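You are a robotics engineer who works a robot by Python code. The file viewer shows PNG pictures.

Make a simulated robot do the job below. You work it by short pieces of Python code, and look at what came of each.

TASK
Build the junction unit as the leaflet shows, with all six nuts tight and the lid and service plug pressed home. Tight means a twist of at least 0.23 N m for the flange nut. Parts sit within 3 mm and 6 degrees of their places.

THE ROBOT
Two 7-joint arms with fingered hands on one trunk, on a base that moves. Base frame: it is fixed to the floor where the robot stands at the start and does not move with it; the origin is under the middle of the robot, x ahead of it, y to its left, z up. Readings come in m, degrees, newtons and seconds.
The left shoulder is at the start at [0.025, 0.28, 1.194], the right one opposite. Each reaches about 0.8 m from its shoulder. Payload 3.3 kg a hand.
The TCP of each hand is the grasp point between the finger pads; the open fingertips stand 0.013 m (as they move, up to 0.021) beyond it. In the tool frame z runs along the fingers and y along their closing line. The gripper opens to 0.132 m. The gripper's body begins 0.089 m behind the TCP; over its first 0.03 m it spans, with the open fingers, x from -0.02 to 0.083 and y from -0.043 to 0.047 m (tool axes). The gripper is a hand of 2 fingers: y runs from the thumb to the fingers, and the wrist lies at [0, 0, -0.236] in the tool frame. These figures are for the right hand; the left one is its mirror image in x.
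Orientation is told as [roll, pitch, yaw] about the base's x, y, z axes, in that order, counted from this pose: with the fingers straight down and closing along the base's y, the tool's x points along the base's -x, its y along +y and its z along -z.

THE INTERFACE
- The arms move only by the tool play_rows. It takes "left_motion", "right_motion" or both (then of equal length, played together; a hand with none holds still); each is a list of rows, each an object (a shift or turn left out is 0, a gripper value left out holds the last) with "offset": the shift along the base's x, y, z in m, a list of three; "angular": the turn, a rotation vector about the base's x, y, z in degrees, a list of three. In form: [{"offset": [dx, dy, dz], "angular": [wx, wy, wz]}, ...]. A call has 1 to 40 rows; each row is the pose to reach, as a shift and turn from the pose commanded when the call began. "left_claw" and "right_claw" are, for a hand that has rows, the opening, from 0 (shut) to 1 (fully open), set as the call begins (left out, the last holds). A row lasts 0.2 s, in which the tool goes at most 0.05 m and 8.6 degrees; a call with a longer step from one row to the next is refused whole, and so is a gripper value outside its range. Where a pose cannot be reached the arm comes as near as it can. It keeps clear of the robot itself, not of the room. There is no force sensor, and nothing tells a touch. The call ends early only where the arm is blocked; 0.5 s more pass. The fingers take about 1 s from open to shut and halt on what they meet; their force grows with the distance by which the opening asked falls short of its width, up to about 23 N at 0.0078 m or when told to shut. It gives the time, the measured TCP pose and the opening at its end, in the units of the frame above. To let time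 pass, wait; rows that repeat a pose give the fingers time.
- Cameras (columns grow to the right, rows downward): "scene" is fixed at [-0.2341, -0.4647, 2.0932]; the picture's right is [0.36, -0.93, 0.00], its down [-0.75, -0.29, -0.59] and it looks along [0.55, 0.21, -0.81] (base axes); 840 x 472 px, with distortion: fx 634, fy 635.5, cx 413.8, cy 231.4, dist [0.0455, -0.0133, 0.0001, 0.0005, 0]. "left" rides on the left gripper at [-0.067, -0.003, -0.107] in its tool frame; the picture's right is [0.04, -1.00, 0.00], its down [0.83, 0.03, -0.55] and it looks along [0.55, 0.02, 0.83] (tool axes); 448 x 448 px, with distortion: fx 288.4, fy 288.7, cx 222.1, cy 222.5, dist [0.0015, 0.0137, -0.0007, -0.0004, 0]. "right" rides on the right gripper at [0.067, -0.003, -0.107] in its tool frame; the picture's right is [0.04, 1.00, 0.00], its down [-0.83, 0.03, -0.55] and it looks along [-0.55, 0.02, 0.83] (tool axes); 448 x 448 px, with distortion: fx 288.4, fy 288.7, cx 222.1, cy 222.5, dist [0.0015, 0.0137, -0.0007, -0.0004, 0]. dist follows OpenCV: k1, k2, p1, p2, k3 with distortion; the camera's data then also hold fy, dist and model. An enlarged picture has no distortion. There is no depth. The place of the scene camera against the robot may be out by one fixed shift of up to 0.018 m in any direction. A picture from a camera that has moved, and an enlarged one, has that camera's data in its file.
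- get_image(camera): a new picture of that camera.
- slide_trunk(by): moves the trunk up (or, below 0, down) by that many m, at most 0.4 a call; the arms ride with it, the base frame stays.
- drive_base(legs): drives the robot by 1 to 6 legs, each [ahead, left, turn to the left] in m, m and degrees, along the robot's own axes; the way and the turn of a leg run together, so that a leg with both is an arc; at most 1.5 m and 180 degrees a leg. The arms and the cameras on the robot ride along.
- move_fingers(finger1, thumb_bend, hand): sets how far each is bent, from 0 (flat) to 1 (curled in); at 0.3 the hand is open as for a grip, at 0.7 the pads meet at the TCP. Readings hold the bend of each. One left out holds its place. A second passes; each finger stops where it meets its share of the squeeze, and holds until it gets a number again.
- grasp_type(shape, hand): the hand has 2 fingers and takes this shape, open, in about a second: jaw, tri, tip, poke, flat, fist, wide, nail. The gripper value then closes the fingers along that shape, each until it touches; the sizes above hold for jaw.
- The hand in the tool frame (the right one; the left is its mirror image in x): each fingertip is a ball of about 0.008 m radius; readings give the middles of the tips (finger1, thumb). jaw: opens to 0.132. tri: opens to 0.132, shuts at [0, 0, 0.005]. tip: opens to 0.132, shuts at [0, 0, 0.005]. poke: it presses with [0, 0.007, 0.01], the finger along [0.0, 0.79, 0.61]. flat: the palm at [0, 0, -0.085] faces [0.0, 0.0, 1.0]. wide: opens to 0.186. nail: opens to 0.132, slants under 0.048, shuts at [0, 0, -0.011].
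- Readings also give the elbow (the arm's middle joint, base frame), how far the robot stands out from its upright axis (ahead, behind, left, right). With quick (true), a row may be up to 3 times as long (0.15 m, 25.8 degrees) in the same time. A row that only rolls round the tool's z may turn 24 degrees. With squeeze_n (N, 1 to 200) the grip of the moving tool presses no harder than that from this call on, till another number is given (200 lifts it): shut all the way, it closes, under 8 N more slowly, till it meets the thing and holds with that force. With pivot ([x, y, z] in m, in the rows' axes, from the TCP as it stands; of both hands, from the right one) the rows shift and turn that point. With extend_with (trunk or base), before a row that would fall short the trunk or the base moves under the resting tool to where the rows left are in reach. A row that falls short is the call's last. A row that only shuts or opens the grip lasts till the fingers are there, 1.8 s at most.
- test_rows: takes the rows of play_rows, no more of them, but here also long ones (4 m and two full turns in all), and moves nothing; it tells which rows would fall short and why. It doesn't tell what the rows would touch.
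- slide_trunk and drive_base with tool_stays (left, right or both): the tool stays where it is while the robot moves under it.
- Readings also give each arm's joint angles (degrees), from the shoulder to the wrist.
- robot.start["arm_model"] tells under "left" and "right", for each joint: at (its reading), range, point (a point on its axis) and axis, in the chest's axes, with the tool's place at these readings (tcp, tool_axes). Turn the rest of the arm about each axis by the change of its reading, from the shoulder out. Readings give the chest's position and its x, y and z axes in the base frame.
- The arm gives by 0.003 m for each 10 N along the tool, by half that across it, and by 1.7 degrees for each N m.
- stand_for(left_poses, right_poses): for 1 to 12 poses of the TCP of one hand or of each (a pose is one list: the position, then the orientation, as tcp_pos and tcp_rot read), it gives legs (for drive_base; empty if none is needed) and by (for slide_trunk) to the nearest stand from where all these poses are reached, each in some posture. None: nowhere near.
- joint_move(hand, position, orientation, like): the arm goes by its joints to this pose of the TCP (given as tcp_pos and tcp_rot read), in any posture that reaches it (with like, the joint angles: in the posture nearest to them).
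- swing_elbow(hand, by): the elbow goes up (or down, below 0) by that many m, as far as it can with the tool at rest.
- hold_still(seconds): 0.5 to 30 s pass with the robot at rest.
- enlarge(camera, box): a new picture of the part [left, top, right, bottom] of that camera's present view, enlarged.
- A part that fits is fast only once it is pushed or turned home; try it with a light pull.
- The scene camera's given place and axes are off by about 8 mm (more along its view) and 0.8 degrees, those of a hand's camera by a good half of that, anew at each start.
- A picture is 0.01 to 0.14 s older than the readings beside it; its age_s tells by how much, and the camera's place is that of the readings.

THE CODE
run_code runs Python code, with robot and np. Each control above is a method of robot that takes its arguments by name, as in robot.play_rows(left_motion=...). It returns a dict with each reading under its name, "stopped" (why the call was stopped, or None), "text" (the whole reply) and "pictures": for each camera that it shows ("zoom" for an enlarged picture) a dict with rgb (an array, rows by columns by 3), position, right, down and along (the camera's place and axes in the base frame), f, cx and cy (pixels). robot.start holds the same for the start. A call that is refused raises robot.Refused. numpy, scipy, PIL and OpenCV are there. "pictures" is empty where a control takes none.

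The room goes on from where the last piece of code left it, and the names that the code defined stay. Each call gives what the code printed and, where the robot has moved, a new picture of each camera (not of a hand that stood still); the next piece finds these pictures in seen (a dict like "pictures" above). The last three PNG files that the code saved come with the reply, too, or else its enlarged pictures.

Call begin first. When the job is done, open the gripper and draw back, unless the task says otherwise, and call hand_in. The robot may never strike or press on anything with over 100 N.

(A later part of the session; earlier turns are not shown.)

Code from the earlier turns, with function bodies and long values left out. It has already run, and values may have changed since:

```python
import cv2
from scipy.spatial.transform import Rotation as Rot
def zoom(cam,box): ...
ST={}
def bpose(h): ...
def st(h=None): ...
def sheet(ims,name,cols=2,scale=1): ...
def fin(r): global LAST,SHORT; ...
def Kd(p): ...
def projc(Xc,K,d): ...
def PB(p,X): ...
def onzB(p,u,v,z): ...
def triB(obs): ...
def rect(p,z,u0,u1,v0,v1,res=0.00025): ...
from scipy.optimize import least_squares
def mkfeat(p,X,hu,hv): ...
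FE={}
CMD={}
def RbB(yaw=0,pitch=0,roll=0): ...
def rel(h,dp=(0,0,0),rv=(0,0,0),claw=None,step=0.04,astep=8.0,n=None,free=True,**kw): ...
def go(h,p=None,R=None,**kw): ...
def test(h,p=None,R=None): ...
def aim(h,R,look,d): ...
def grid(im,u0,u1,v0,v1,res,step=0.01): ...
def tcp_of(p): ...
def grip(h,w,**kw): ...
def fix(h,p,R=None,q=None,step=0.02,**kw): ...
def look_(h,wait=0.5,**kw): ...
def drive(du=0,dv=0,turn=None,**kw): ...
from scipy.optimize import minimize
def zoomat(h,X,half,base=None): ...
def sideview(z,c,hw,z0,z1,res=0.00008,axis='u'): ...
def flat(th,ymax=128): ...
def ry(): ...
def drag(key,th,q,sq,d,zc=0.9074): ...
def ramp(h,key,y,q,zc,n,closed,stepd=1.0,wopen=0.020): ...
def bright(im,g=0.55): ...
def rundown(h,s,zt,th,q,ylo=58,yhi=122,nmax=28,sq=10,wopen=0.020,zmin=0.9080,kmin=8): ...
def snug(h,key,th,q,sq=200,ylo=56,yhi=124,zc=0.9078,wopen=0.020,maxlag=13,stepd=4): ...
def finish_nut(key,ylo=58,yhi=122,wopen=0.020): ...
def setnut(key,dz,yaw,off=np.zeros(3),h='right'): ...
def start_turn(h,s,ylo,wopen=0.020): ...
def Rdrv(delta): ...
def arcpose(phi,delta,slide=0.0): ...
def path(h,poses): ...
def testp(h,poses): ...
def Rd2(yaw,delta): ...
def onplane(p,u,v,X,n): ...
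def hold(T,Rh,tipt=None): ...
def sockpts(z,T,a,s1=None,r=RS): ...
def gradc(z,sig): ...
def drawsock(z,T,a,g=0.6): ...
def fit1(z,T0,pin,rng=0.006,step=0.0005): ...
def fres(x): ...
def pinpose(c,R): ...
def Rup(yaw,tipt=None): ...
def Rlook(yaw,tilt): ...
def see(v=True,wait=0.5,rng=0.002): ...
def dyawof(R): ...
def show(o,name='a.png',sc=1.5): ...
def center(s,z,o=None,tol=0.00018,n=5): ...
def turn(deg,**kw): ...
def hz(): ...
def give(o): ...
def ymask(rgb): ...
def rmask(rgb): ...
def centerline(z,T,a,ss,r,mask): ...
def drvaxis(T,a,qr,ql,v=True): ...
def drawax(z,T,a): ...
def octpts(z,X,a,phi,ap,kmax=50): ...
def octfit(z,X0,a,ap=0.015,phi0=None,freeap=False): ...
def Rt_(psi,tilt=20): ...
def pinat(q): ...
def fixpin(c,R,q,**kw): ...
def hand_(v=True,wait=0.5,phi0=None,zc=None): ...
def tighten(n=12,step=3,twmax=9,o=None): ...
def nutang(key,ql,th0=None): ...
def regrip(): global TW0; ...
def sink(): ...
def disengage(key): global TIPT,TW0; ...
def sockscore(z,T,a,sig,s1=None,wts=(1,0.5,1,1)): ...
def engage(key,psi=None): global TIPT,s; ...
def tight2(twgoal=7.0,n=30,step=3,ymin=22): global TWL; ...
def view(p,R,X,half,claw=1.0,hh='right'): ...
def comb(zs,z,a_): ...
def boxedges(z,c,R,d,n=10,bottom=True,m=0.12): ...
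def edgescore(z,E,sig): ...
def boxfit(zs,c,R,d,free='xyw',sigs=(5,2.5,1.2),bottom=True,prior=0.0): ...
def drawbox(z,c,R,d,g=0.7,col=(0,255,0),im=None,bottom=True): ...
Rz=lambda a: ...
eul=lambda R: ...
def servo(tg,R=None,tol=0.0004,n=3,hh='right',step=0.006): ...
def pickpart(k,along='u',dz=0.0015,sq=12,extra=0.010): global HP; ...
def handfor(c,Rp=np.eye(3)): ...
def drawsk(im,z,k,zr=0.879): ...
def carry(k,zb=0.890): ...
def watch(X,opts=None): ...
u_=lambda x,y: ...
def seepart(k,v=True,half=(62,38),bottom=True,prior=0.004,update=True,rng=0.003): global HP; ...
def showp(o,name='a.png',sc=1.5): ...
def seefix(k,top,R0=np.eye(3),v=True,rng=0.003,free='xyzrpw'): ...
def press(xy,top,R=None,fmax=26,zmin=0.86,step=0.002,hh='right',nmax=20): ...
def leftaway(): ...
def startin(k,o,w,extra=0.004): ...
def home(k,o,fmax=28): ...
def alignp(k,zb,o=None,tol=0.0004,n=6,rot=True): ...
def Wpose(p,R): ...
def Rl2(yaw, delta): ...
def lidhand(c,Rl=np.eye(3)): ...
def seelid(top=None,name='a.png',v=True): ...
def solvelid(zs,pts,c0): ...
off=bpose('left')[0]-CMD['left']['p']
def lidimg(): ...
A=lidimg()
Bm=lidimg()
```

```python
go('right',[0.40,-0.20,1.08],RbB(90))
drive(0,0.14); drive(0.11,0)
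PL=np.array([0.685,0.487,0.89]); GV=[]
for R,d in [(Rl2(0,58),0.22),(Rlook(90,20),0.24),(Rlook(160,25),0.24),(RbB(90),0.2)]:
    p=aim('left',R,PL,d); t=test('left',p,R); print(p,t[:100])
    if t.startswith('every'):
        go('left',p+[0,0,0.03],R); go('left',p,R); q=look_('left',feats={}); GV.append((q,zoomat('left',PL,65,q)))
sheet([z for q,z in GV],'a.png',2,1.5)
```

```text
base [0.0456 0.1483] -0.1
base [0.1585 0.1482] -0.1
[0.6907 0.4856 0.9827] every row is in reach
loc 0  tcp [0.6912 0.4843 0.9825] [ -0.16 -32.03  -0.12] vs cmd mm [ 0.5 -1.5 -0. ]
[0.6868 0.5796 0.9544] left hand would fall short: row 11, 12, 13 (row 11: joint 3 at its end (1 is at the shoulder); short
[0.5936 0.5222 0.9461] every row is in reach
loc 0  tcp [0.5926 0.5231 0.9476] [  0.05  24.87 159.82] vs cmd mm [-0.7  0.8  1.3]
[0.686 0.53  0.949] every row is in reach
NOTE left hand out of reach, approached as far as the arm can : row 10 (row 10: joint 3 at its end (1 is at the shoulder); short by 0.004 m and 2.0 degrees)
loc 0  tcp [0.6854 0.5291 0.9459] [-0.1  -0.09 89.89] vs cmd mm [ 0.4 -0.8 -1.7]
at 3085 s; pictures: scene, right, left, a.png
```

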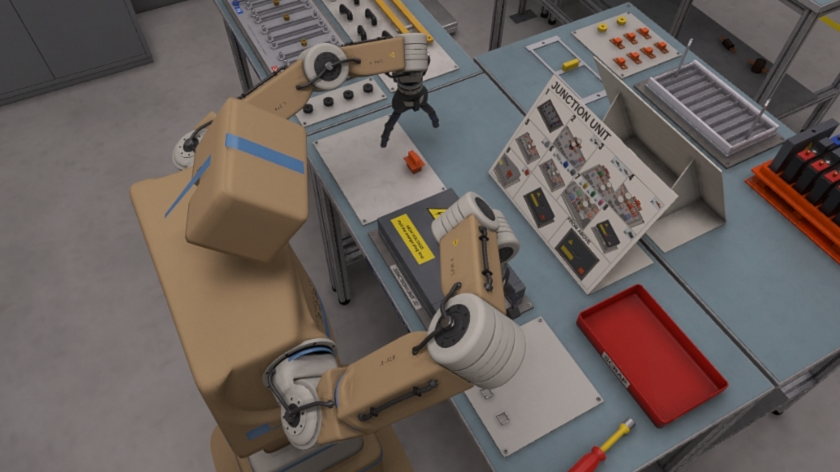

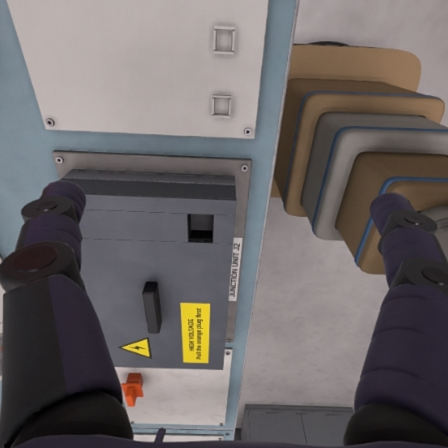

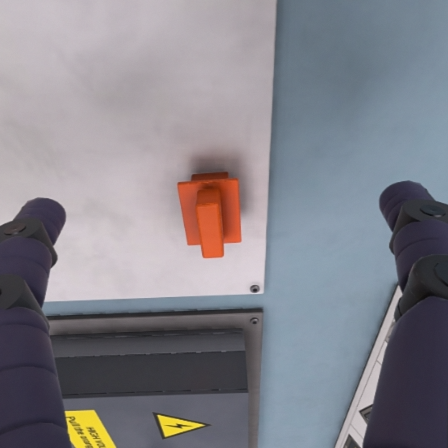

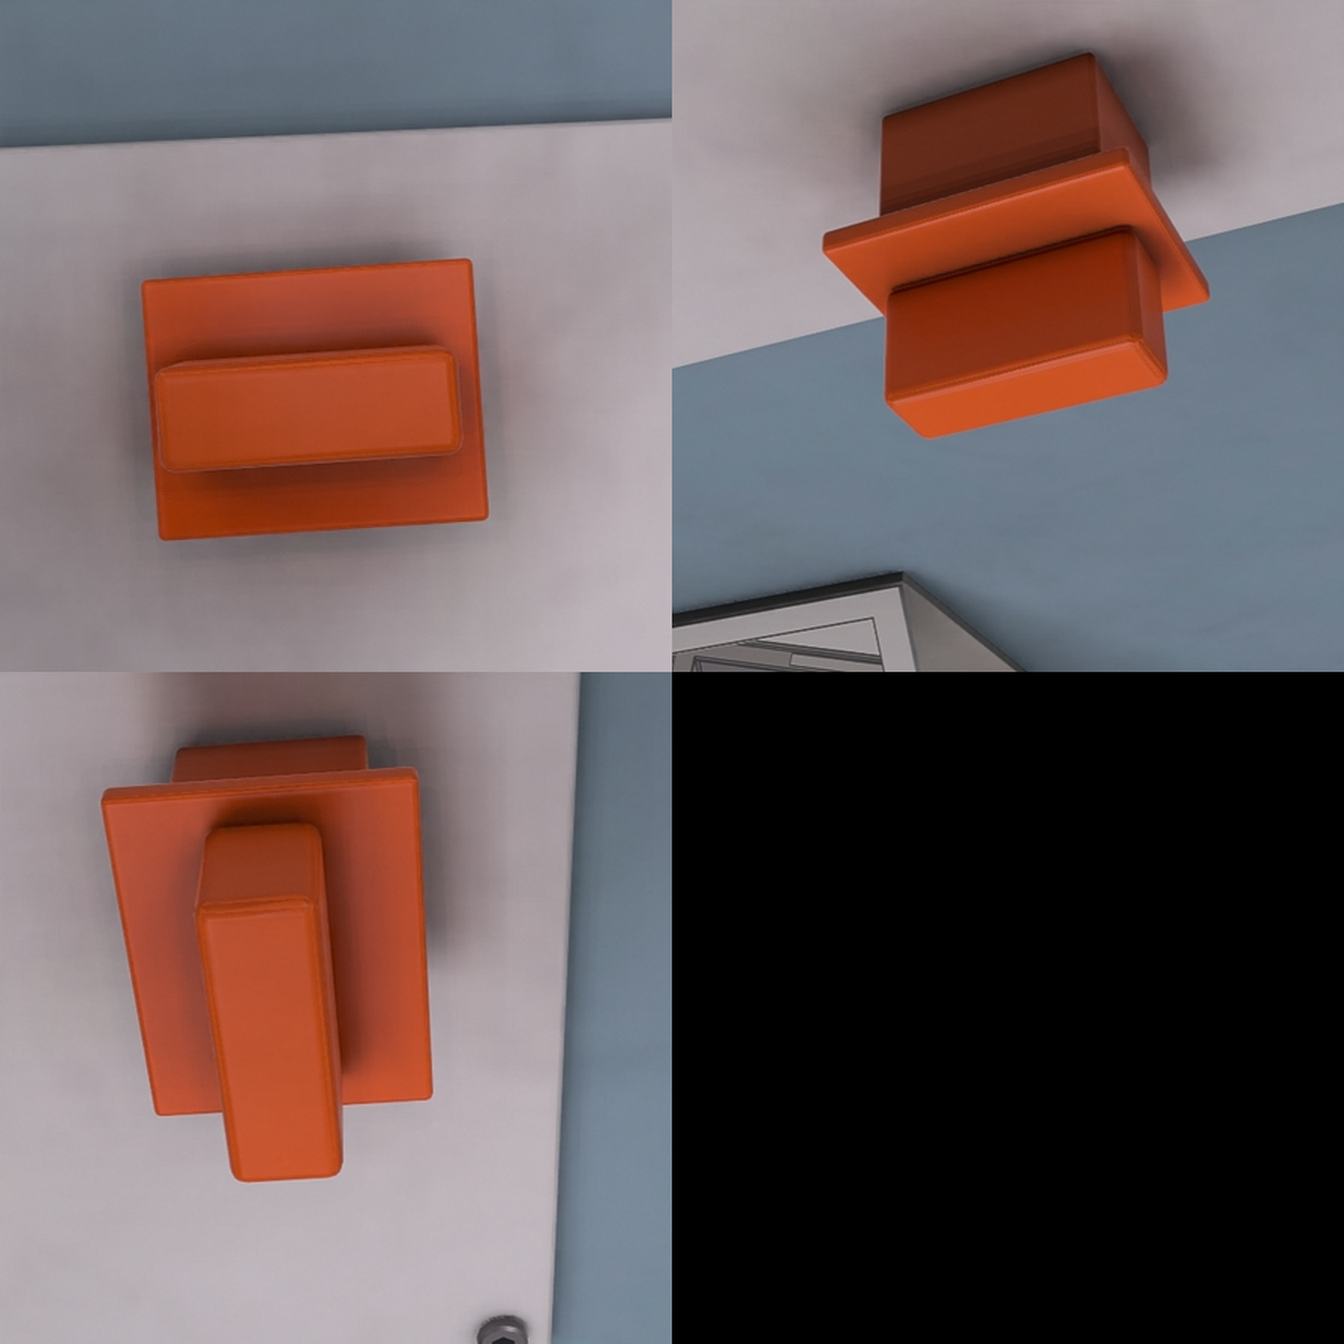

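```python
Z=[z for q,z in GV]
FC={}
for n,ob in {'++':[(0,143,281),(1,538,301),(2,419,109)],'+-':[(0,471,259),(2,433,427)],'--':[(0,489,519),(1,150,248),(2,157,444)],'-+':[(0,160,541),(1,456,163),(2,101,131)]}.items():
    X,res=triB([(Z[i],*u_(x,y)) for i,x,y in ob]); FC[n]=X; print(n,(X*1000).round(1),res)
fc=np.mean(list(FC.values()),0); ev=(FC['++']+FC['-+']-FC['+-']-FC['--'])/2; eu=(FC['++']-FC['-+']+FC['+-']-FC['--'])/2; pyaw=np.degrees(np.arctan2(-ev[0],ev[1])); print(fc,np.linalg.norm(eu),np.linalg.norm(ev),pyaw)
for i,x,y in [(1,211,116),(1,420,52),(2,177,77),(2,366,63)]: print('body bottom',((onzB(Z[i],*u_(x,y),0.8555)-fc)*1000).round(1))
for n,ob in {'h++':[(0,156,372),(2,316,228),(1,496,385)],'h--':[(0,463,452),(2,232,510),(1,214,402)]}.items():
    X,res=triB([(Z[i],*u_(x,y)) for i,x,y in ob]); print(n,((X-fc)*1000).round(1),res)
X,res=triB([(Z[1],*u_(453,148)),(Z[2],*u_(103,117))]); print('flange bottom',((X-fc)*1000).round(1),res)
```

```text
++ [695.2 515.5 885. ] [1.24, 1.04, 0.73]
+- [696.1 467.6 883.6] [0.83, 0.83]
-- [658.9 467.2 884.3] [1.19, 0.81, 0.67]
-+ [657.7 514.7 884.9] [1.17, 1.14, 0.83]
[0.677  0.4913 0.8844] 0.03736920487327801 0.047720387170300284 1.3092232905509955
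body bottom [-10.7 -17.6 -28.9]
body bottom [-11.1  18.  -28.9]
body bottom [-12.8  16.6 -28.9]
body bottom [ 13.1  17.4 -28.9]
h++ [ 6.  19.9 20.7] [1.3, 0.73, 0.78]
h-- [ -6.1 -19.2  20.5] [1.44, 0.55, 1.0]
flange bottom [-18.7  23.8  -2.5] [0.39, 0.39]
at 3085 s; pictures: none, as the robot has not moved
```

```python
h='left'
rel(h,[0,-0.01,0.02]); drive(0,0.06)
PF=[0.0377,0.0477,0.003]; PH=[0.0127,0.0397,0.021]; PBD=[0.0257,0.0357,0.026]
def plugedges(z,c,R,body=True):
    """c = centre of the flange's top"""
    E=boxedges(z,c+R[:,2]*0.021,R,PH,bottom=False)+[(e,w*1.3) for e,w in boxedges(z,c,R,PF) if abs((e[-1]-e[0])@R[:,2])<0.001]
    if body: E+=[(e,w*1.3) for e,w in boxedges(z,c-R[:,2]*0.003,R,PBD) if ((e.mean(0)-c)@R[:,2])<-0.02]
    return E
def plugfit(zs,c,R,free='xyw',sigs=(5,2.5,1.3),prior=0.003,body=True):
    idx=['xyzrpw'.index(k) for k in free]; sc=np.array([1e-3]*3+[np.radians(2)]*3)
    def un(x):
        f=np.zeros(6); f[idx]=x; f=f*sc; return c+f[:3],Rot.from_rotvec(f[3:6]).as_matrix()@R
    x=np.zeros(len(idx))
    for sig in sigs:
        F=lambda x:-sum(edgescore(z,plugedges(z,*un(x),body),sig) for z in zs)/len(zs)+prior*(x**2).sum()
        r=minimize(F,x,method='Nelder-Mead',options=dict(initial_simplex=x+np.r_[np.zeros((1,len(x))),np.eye(len(x))*0.12*sig],xatol=0.01,fatol=1e-4,maxfev=500)); x=r.x
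    return (*un(x),-r.fun)
def drawplug(z,c,R,g=0.75,body=True):
    im=np.ascontiguousarray(bright(z['rgb'],g))
    for e,w in plugedges(z,c,R,body):
        for x in PB(z,e): cv2.circle(im,(int(round(x[0]*16)),int(round(x[1]*16))),14,(0,255,0),-1,cv2.LINE_AA,4)
    return im
pc=np.array([0.677,0.4913,0.8845]); Rp=Rz(1.3); R=RbB(91.3)
go(h,[0.677,0.4913,0.96],R,claw=0.028/0.132); go(h,[0.677,0.4913,0.925],R,step=0.012); print(SHORT)
q=look_(h,feats={}); z=zoomat(h,pc,80,q); c1,R1,scv=plugfit([z],pc,Rp,'xyzw',sigs=(7,4,2,1.3)); print(c1,eul(R1),scv)
sheet([q,drawplug(z,c1,R1)],'a.png',2,1.5)
```

```text
base [0.1568 0.21  ] -0.1
False
loc 0  tcp [0.6793 0.4927 0.926 ] [-0.1   0.51 91.42] vs cmd mm [1.6 0.7 0.9]
[0.6771 0.4907 0.8839] [0.   0.   2.07] 2.2843954512381366
at 3090 s; pictures: scene, right, left, a.png
```

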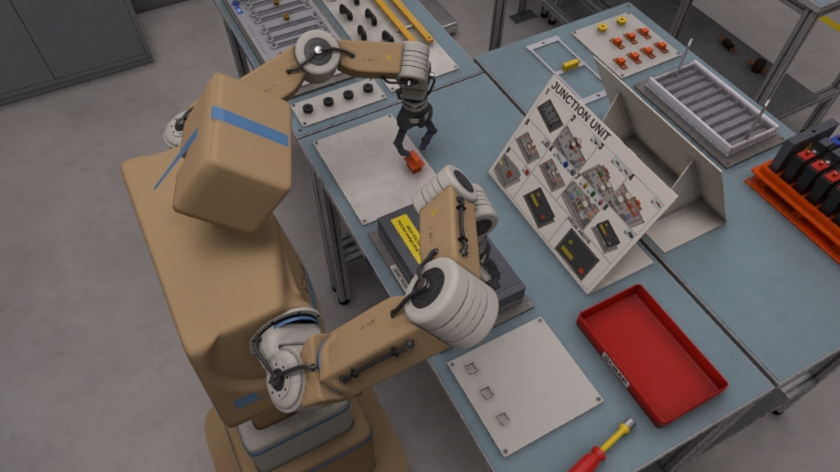

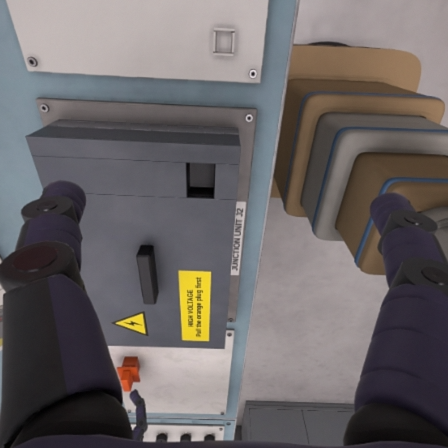

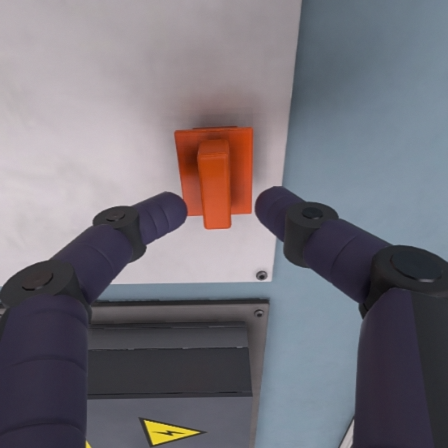

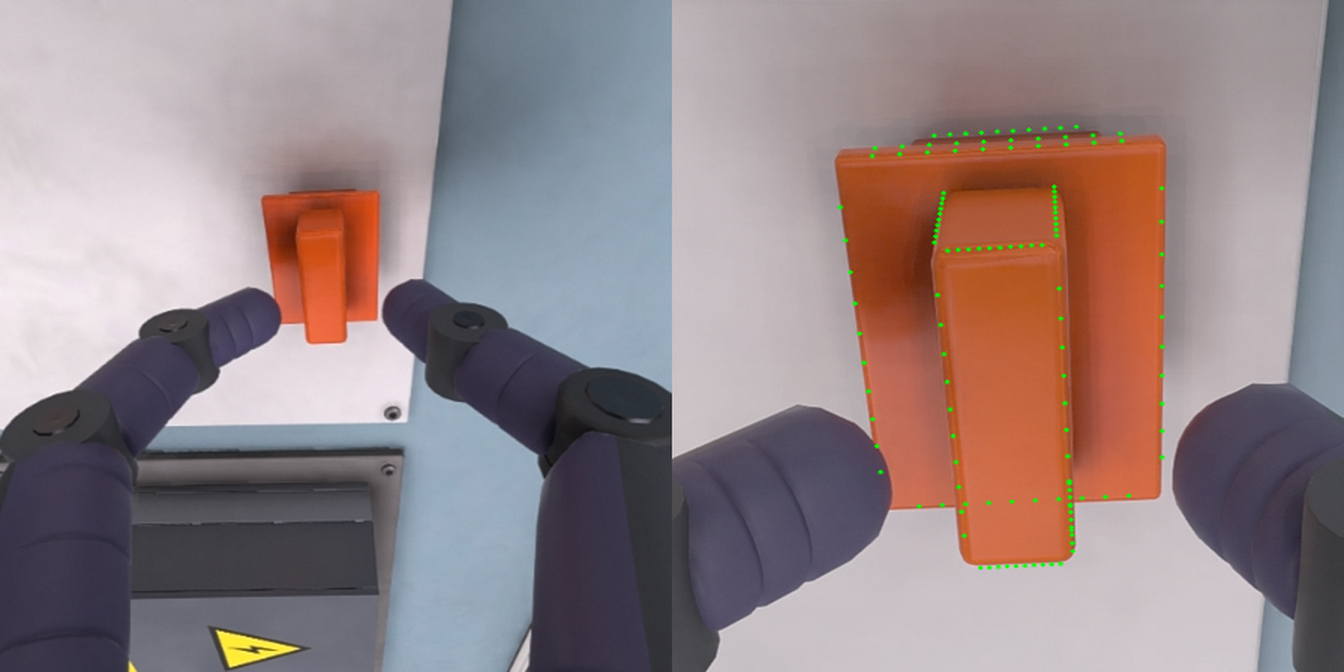

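```python
PH[0]=0.0135
R=RbB(91.7); fix(h,np.r_[c1[:2],c1[2]+0.019],R,q,step=0.006,free=False)
for it in range(2):
    q=look_(h,feats={},verbose=False); z=zoomat(h,c1,90,q); c1,R1,scv=plugfit([z],np.r_[c1[:2],0.8843],R1,'xyw',sigs=(7,4,2,1.3)); e=np.r_[c1[:2],0.9028]-tcp_of(q)[0]; print(c1,eul(R1),scv,(e*1000).round(1))
    if np.abs(e).max()<0.0007 or it==1: break
    rel(h,e*0.7,free=False)
grip(h,0,squeeze_n=200); q0=look_(h,feats={},verbose=False); print(ST['left_opening'])
t0,R0=tcp_of(q0); z=zoomat(h,c1,90,q0); c1,R1,scv=plugfit([z],c1,R1,'xyw'); PHD=(R0.T@(c1-t0),R0.T@R1); print(PHD[0])
rel(h,[0,0,0.015],step=0.005,free=False); rel(h,[-0.03,0,0.075],step=0.015); q1=look_(h,feats={},verbose=False); print(ST['left_opening'])
t,R=tcp_of(q1); c2,R2=t+R@PHD[0],R@PHD[1]; z1=zoomat(h,c2,90,q1); c3,R3,scv=plugfit([z1],c2,R2,'xyw'); print(((c3-c2)*1000).round(2),eul(R3),scv)
sheet([q,drawplug(z,c1,R1),drawplug(z1,c3,R3)],'a.png',3)
```

```text
[0.6761 0.4922 0.8843] [0.   0.   1.35] 2.0989202843735493 [1.9 1.5 1.6]
[0.6761 0.4922 0.8843] [0.   0.   1.26] 2.1495854317379006 [ 0.1 -0.1  0.7]
0.0104
[0.0002 0.0005 0.0176]
0.0104
[ 0.05 -0.53  0.  ] [0.19 0.4  0.61] 2.360683463054744
at 3098 s; pictures: scene, left, a.png
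```

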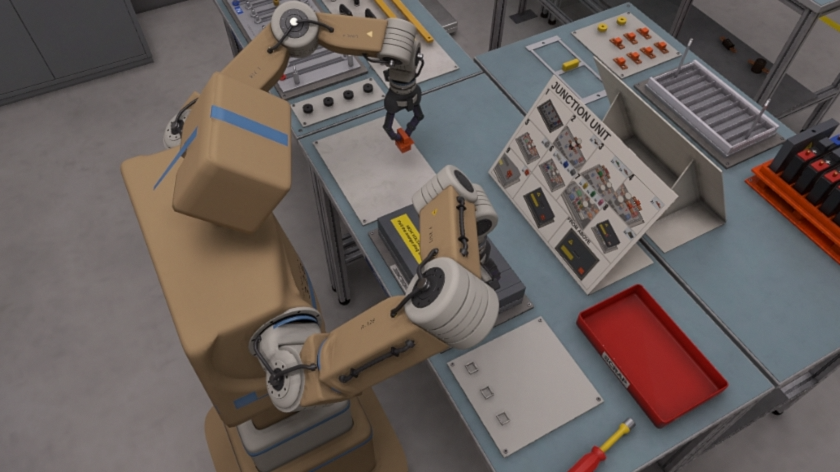

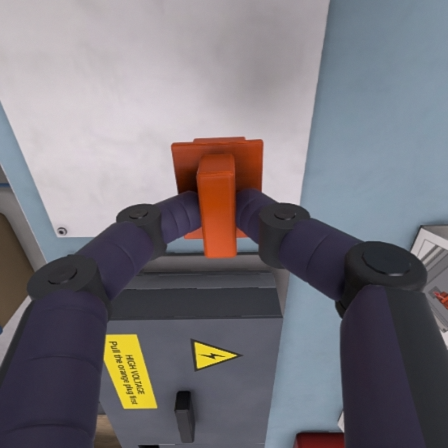

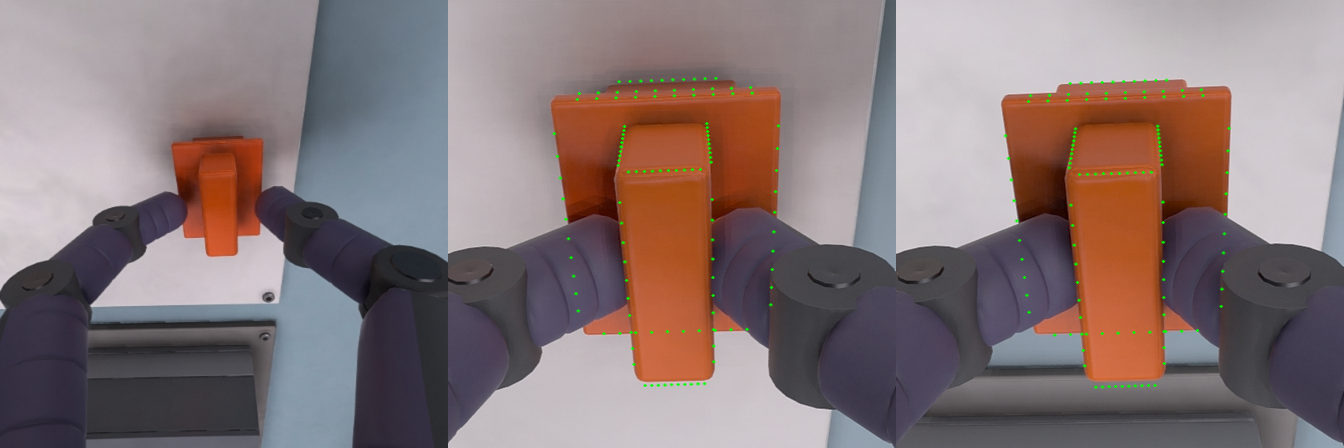

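```python
rel(h,[-0.06,-0.03,0.035],step=0.02)
HV=[]
for R,d in [(Rd2(0,58),0.2),(RbB(90),0.22)]:
    X=[0.5352,0.059,0.923]; p=aim('right',R,X,d); t=test('right',p,R); print(p,t[:90])
    if t.startswith('every'):
        go('right',p+[0,0,0.03],R); go('right',p,R); q=look_('right',thr=0.75,feats={n:FE[n] for n in ('b_nr','b_fr','s_fl')}); HV.append((q,zoomat('right',X,55,q)))
a_=(0.49,0.57,0.015,0.10,0.00014)
sheet([grid(bright(rect(z,0.9225,*a_),0.5),*a_,step=0.005) for q,z in HV],'a.png',2)
sheet([bright(z['rgb'],0.5) for q,z in HV],'b.png',2,1.5)
```

```text
[0.5404 0.06   0.9958] every row is in reach
loc 0  tcp [0.5426 0.0631 0.9968] [   0.21   32.12 -179.81] vs cmd mm [1.2 2.2 1. ]
[0.5366 0.005  0.9986] every row is in reach
loc 2 maxerr 0.01 tcp [0.5365 0.006  0.9997] [-0.05  0.24 89.83] vs cmd mm [-0.1  0.7  1. ]
at 3107 s; pictures: scene, right, left, a.png, b.png
```

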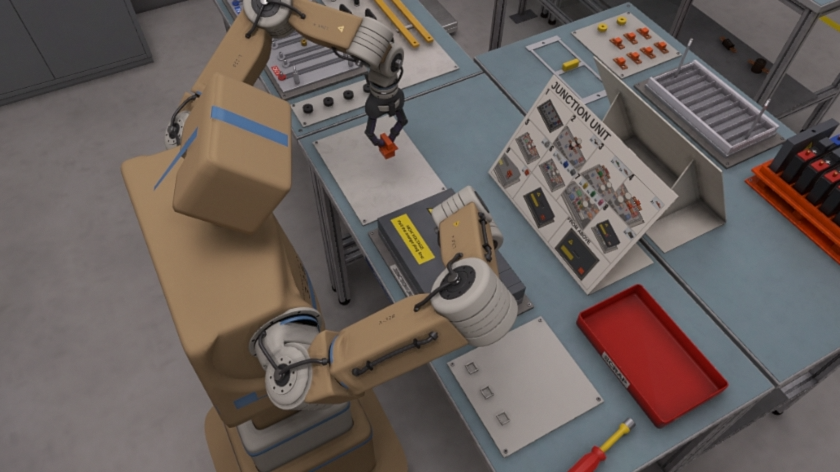

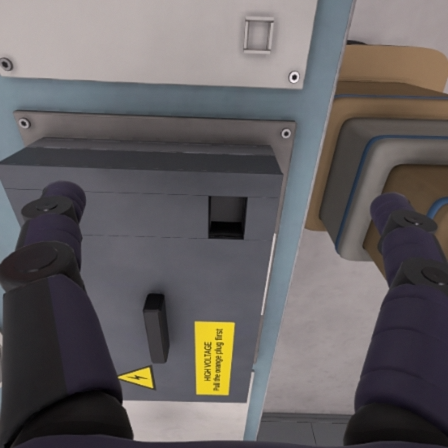

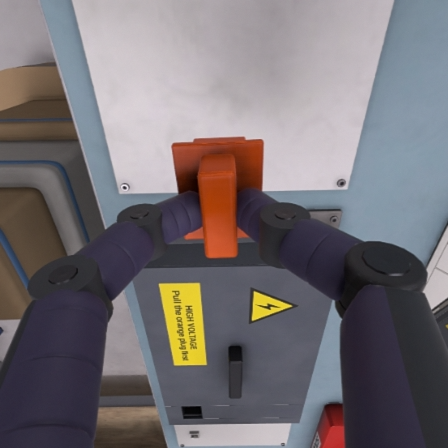

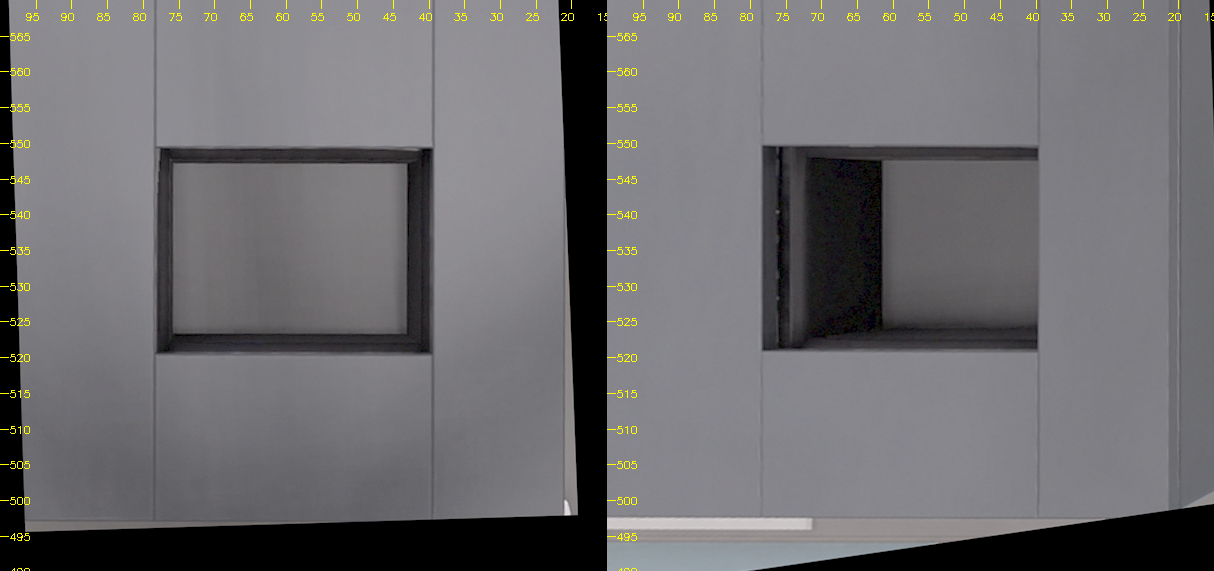

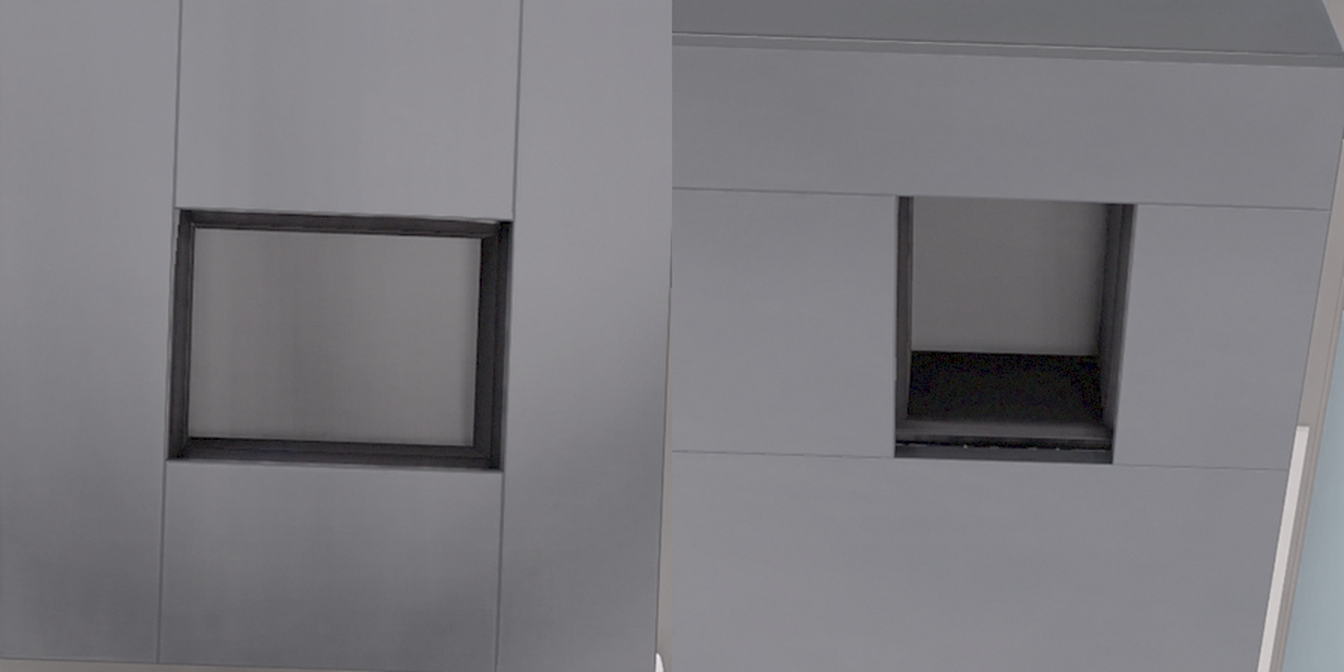

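```python
HOLE=np.array([0.5351,0.0588]); ZL=0.9228
q=HV[1][0]
FE['s_nl']=mkfeat(q,onzB(q,294,77,0.8569),0.0055,0.0055); print(FE['s_nl']['X'])
FE2={n:FE[n] for n in ('b_nr','b_fr','s_fl','s_nl')}
go('right',[0.48,-0.12,1.08],RbB(80))
drive(-0.05,0); drive(0,-0.28)
def plughand(c,Rp=np.eye(3)):
    R=Rp@PHD[1].T; return np.asarray(c)-R@PHD[0],R
print(test(h,*plughand([*HOLE,ZL+0.029+0.04])),test(h,*plughand([*HOLE,ZL])))
go(h,*plughand([*HOLE,ZL+0.029+0.045]),step=0.025); go(h,*plughand([*HOLE,ZL+0.029+0.012]),step=0.01)
for psi,tl,d in [(45,20,0.28),(55,20,0.28),(45,15,0.30),(65,20,0.30)]:
    R=Rt_(psi,tl); p=aim('right',R,[*HOLE,0.93],d); t_=test('right',p,R); print(psi,tl,p,t_[:100])
    if t_.startswith('every'): go('right',p,R,claw=1.0); break
def holeE(z,c,n=10):
    d=np.array([0.0144,0.01955]); tt=np.linspace(-0.9,0.9,n); E=[]
    for sg in(-1,1):
        E.append((np.c_[c[0]+tt*d[0],np.full(n,c[1]+sg*d[1]),np.full(n,ZL)],1.0)); E.append((np.c_[np.full(n,c[0]+sg*d[0]),c[1]+tt*d[1],np.full(n,ZL)],1.0))
    return E
def drawhole(im,z,c):
    for e,w in holeE(z,c):
        for x in PB(z,e): cv2.circle(im,(int(round(x[0]*16)),int(round(x[1]*16))),14,(255,255,0),-1,cv2.LINE_AA,4)
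    return im
def seeplug(body=True):
    ql=look_('left',thr=0.75,feats=FE2,verbose=False); qr=look_('right',wait=0,thr=0.75,feats=FE2,verbose=False)
    t,R=tcp_of(ql); c,Rp=t+R@PHD[0],R@PHD[1]
    zl=zoomat('left',c-[0,0,0.01],100,ql); zr=zoomat('right',c-[0,0,0.015],48,qr)
    return dict(ql=ql,qr=qr,zl=zl,zr=zr,c=c,R=Rp,t=t,Rt=R)
o=seeplug(); print(o['ql']['used'],o['qr']['used'],o['c'],eul(o['R']))
sheet([drawhole(drawplug(z,o['c'],o['R']),z,HOLE) for z in (o['zl'],o['zr'])],'a.png',2,1.6)
```

```text
[ 0.4855 -0.0324  0.8569]
base [0.1088 0.2052] -0.1
base [ 0.1073 -0.0684] -0.2
every row is in reach every row is in reach
45 20 [ 0.4488 -0.0312  1.0181] every row is in reach
[] [] [0.5355 0.0603 0.9626] [-0.04 -0.16 -0.11]
at 3120 s; pictures: scene, right, left, a.png
```

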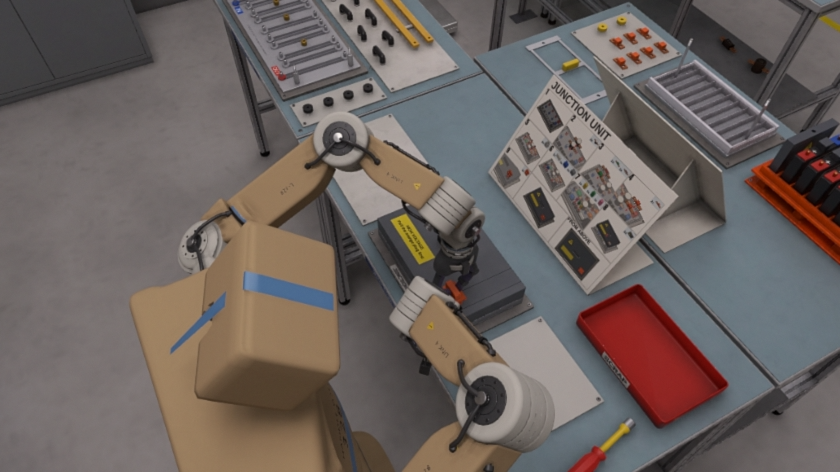

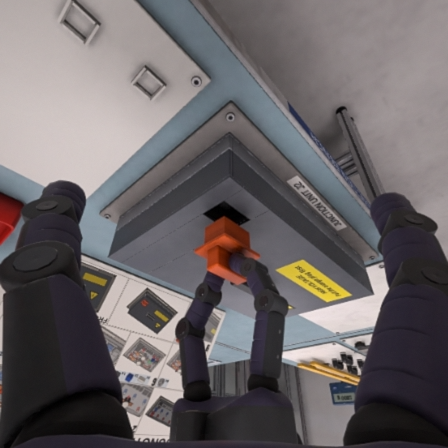

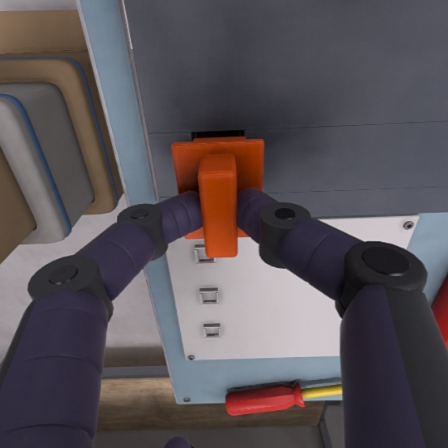

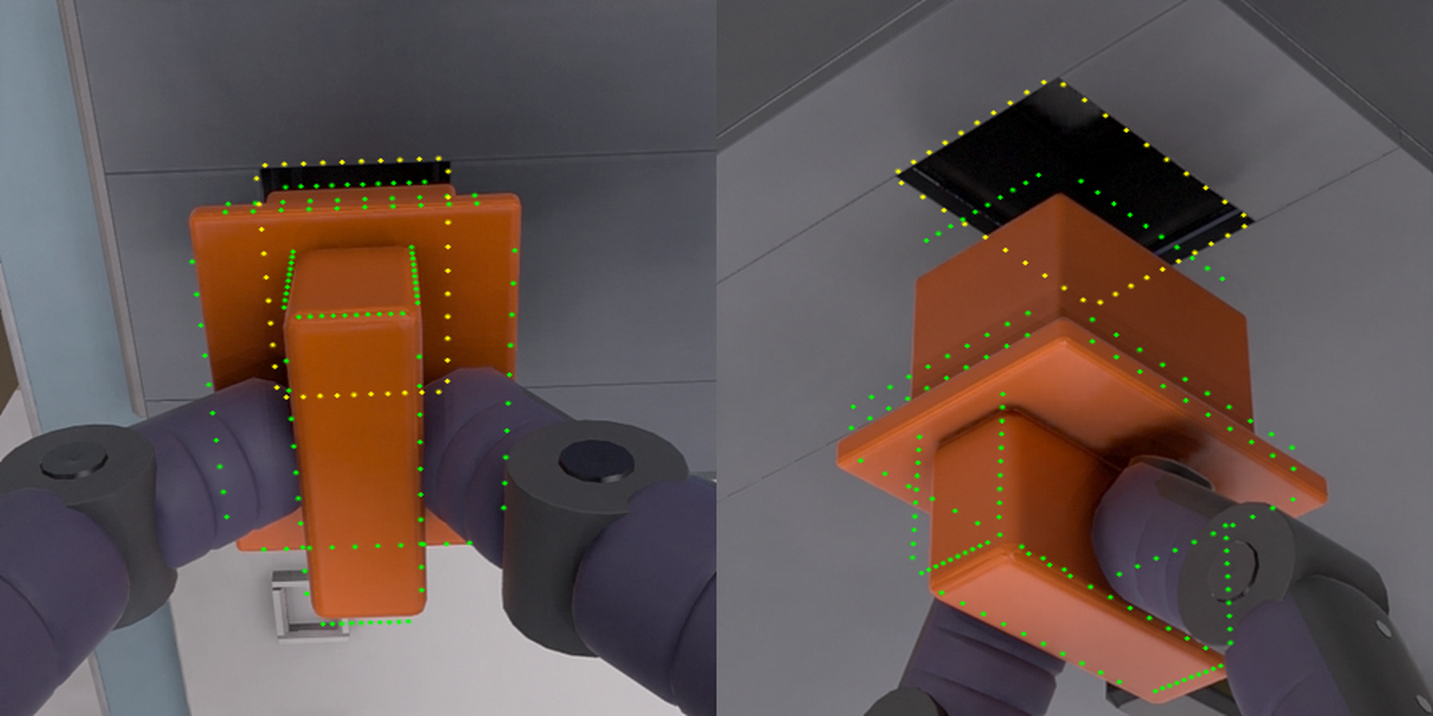

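```python
def solveplug(o,obs,sc=1.6):
    zs={'l':o['zl'],'r':o['zr']}
    def f(x):
        c=o['c']+x[:3]; Rp=Rot.from_rotvec(x[3:6]).as_matrix()@o['R']; r=[]
        for cam,kind,sg,p in obs:
            z=zs[cam]; i=6 if cam=='l' else 9; K,d=Kd(z)
            X={'h':lambda:np.r_[HOLE+np.array(sg)*[0.0144,0.01955],ZL],'f':lambda:c+Rp@np.r_[np.array(sg)*[0.01885,0.02385],0],'b':lambda:c+Rp@np.r_[np.array(sg)*[0.01285,0.01785],-0.0287-x[12]]}[kind]()
            r+=list((projc((X-z['C']-x[i:i+3])@z['Rc'],K,d)-((np.array(p)+0.5)/sc-0.5))/1.0)
        return np.r_[r,x[6:12]/0.0012,x[12]/0.001]
    r=least_squares(f,np.zeros(13),x_scale=0.001); x=r.x; c=o['c']+x[:3]; Rp=Rot.from_rotvec(x[3:6]).as_matrix()@o['R']; b=c-Rp[:,2]*(0.029+x[12])
    print('bottom-hole',((b-np.r_[HOLE,ZL])*1000).round(2),'rot',eul(Rp),'dc',(x[:3]*1000).round(1),'cams',(x[6:12]*1000).round(1),'dL',round(x[12]*1000,2),'maxres',np.abs(r.fun).max().round(1))
    return c,Rp,b,x
obs=[('l','h',(-1,1),(261,167)),('l','h',(1,1),(450,160)),('l','f',(-1,1),(190,216)),('l','f',(1,1),(521,203)),('l','f',(-1,-1),(237,552)),('l','b',(-1,1),(267,192)),('l','b',(1,1),(454,184))]
obs+=[('r',k_,sg,(x-717,y)) for k_,sg,(x,y) in [('h',(-1,-1),(1058,77)),('h',(1,-1),(894,175)),('h',(-1,1),(1256,221)),('b',(-1,-1),(1059,192)),('b',(1,-1),(916,278)),('b',(-1,1),(1247,315)),('f',(-1,-1),(1065,337)),('f',(1,-1),(837,461)),('f',(-1,1),(1328,506))]]
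c,Rp,b,x=solveplug(o,obs)
```

```text
bottom-hole [ 1.01  2.4  14.06] rot [ 0.07 -0.84  0.26] dc [0.2 0.8 2.4] cams [-0.5  0.9  1.9 -0.6 -1.4  1.2] dL -0.77 maxres 2.0
at 3120 s; pictures: none, as the robot has not moved
```

```python
t_,R_=o['t']+x[6:9],o['Rt']; PHD=(R_.T@(c-t_),R_.T@Rp)
rel(h,[-0.0004,-0.0024,-0.011],[0,0.7,-0.2],free=False,step=0.004)
o=seeplug(); print(o['c'],eul(o['R']))
sheet([bright(z['rgb'],0.7) for z in (o['zl'],o['zr'])],'a.png',2,1.6)
```

```text
[0.5351 0.0583 0.9538] [ 0.29 -0.34  0.23]
at 3122 s; pictures: scene, left, a.png
```

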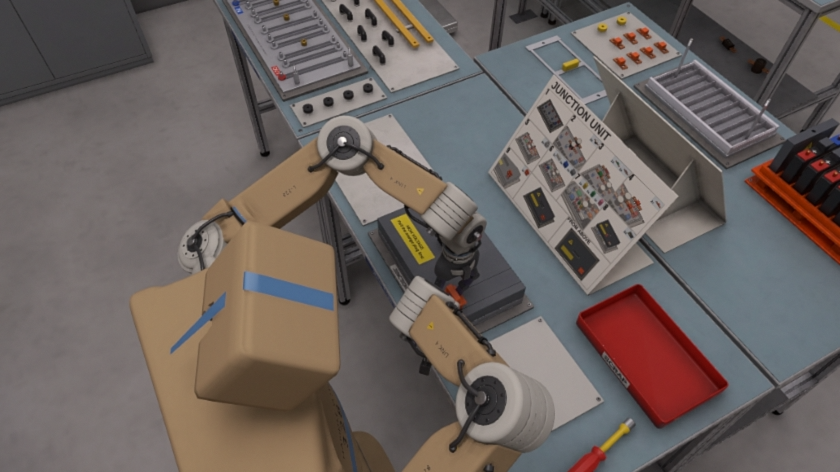

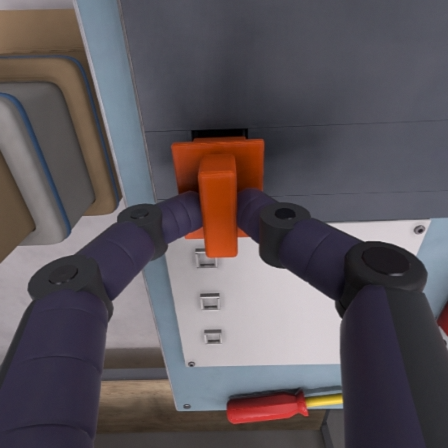

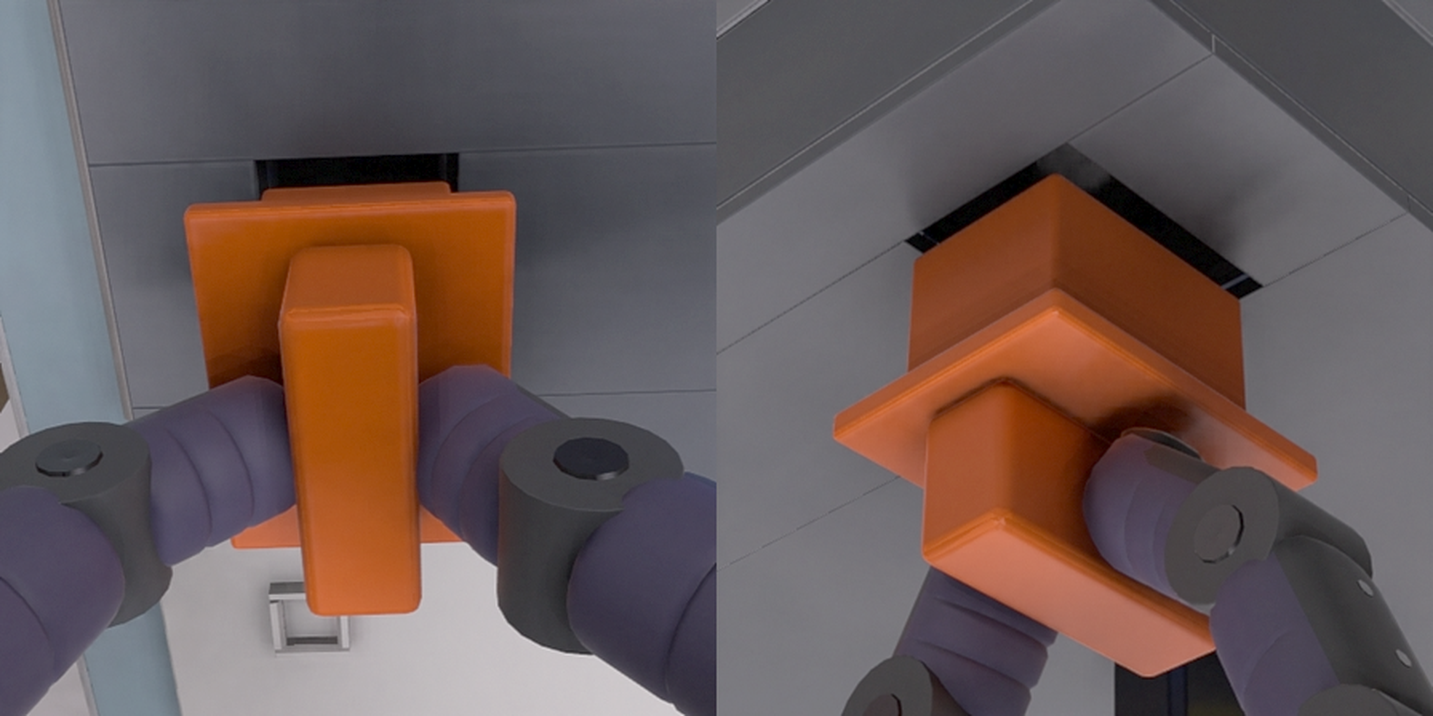

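```python
obs=[('l','h',(-1,1),(254,161)),('l','h',(1,1),(459,153)),('l','f',(-1,1),(184,213)),('l','f',(1,1),(516,200)),('l','f',(-1,-1),(231,549)),('l','b',(-1,1),(262,189)),('l','b',(1,1),(450,181))]
obs+=[('r',k_,sg,(x_-717,y_)) for k_,sg,(x_,y_) in [('h',(-1,-1),(1067,141)),('h',(1,-1),(903,240)),('h',(-1,1),(1265,286)),('b',(-1,-1),(1056,172)),('b',(1,-1),(914,258)),('b',(-1,1),(1240,296)),('f',(-1,-1),(1056,306)),('f',(1,-1),(833,431)),('f',(-1,1),(1317,477))]]
c,Rp,b,x=solveplug(o,obs)
```

```text
bottom-hole [ 0.04 -1.32  3.03] rot [-0.04 -0.33  0.3 ] dc [-0.2 -0.8  0. ] cams [-0.2 -0.9  0.1 -0.7 -1.6  1.5] dL -0.97 maxres 2.0
at 3122 s; pictures: none, as the robot has not moved
```

```python
rel(h,[0,0.0010,-0.001],free=False); fin(robot.hold_still(seconds=0.5))
off=bpose(h)[0]-CMD[h]['p']; z0=CMD[h]['p'][2]; ims=[]
X=[*HOLE,0.935]; qr=look_('right',wait=0,feats={},verbose=False); x_,y_=PB(qr,X); PBX=[x_-48,y_-48,x_+48,y_+48]
pim=lambda: np.rot90(bright(zoom('right',PBX)['rgb'],0.7),2)
for i in range(9):
    rel(h,[0,0,-0.003],free=False); d=bpose(h)[0]-CMD[h]['p']-off
    print(i,'cmd down %.1f'%((z0-CMD[h]['p'][2])*1000),'give',(d*1000).round(1),ST['left_opening']); ims.append(pim())
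    if d[2]>0.003: break
sheet([ims[0],ims[len(ims)//2],ims[-1]],'a.png',3)
```

```text
0 cmd down 3.0 give [0.2 1.  0.2] 0.0099
1 cmd down 6.0 give [1.4 1.3 1.4] 0.0099
2 cmd down 9.0 give [-0.2  0.7  1.7] 0.0099
3 cmd down 12.0 give [1.8 1.8 1.9] 0.0099
4 cmd down 15.0 give [0.4 1.  1.9] 0.0099
5 cmd down 18.0 give [1.1 1.3 3. ] 0.0099
at 3126 s; pictures: scene, left, a.png
```

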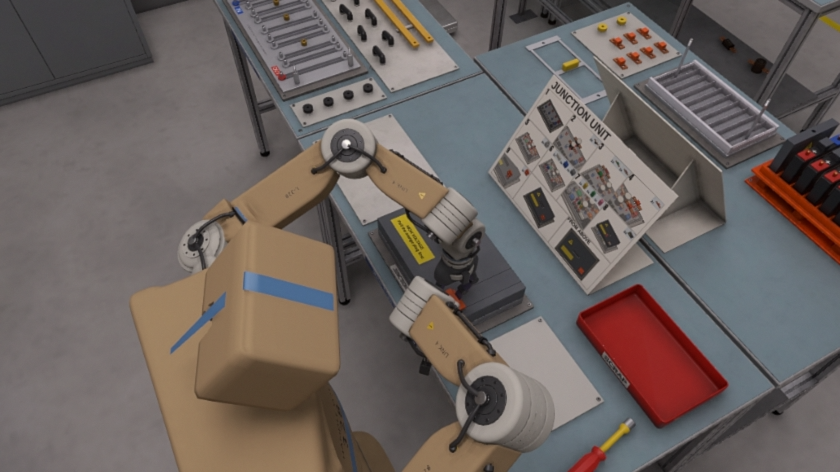

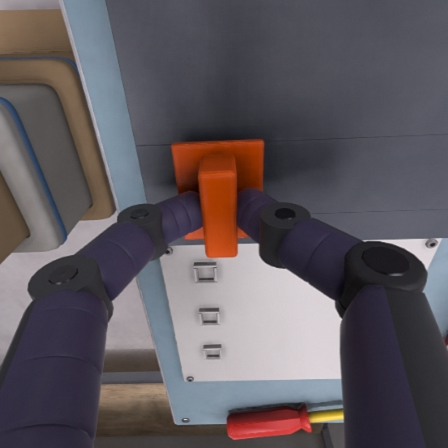

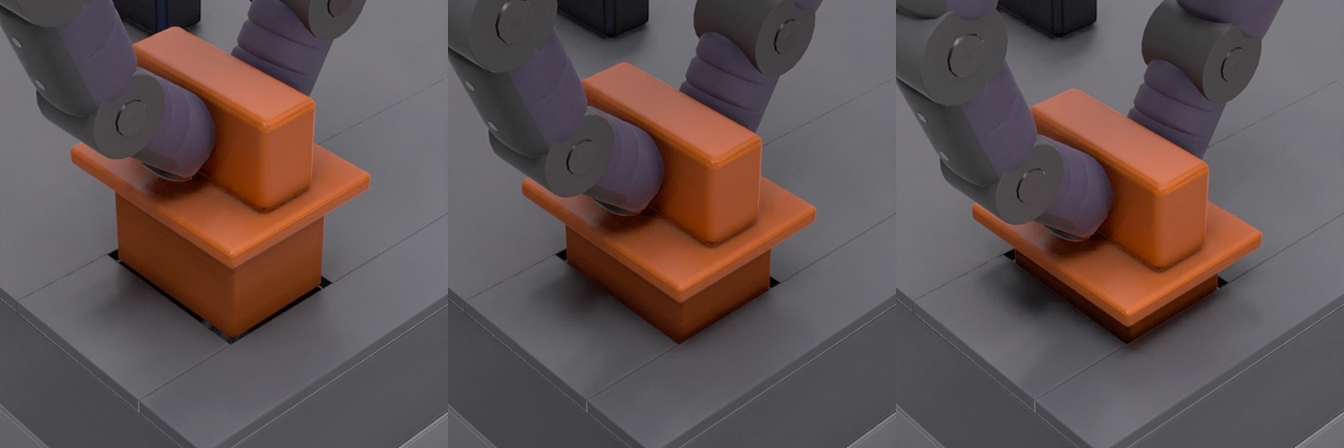

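```python
ims=[]
for i in range(12):
    rel(h,[0,0,-0.0025],free=False); d=bpose(h)[0]-CMD[h]['p']-off
    print(i,'cmd down %.1f'%((z0-CMD[h]['p'][2])*1000),'real %.1f'%((z0-CMD[h]['p'][2]-d[2])*1000),'give',(d*1000).round(1),ST['left_opening']); ims.append(pim())
    if d[2]>0.0095: break
sheet([ims[0],ims[len(ims)//2],ims[-1]],'a.png',3)
```

```text
0 cmd down 20.5 real 18.5 give [0.2 0.4 2. ] 0.0099
1 cmd down 23.0 real 22.1 give [-0.  -0.3  0.9] 0.01
2 cmd down 25.5 real 23.8 give [0.4 1.  1.7] 0.01
3 cmd down 28.0 real 26.9 give [1.5 0.7 1.1] 0.01
4 cmd down 30.5 real 27.3 give [1.5 0.4 3.2] 0.0101
5 cmd down 33.0 real 25.8 give [-0.1  1.9  7.2] 0.0104
6 cmd down 35.5 real 26.3 give [0.1 1.9 9.2] 0.011
7 cmd down 38.0 real 27.9 give [ 1.5  0.7 10.1] 0.012
at 3131 s; pictures: scene, left, a.png
```

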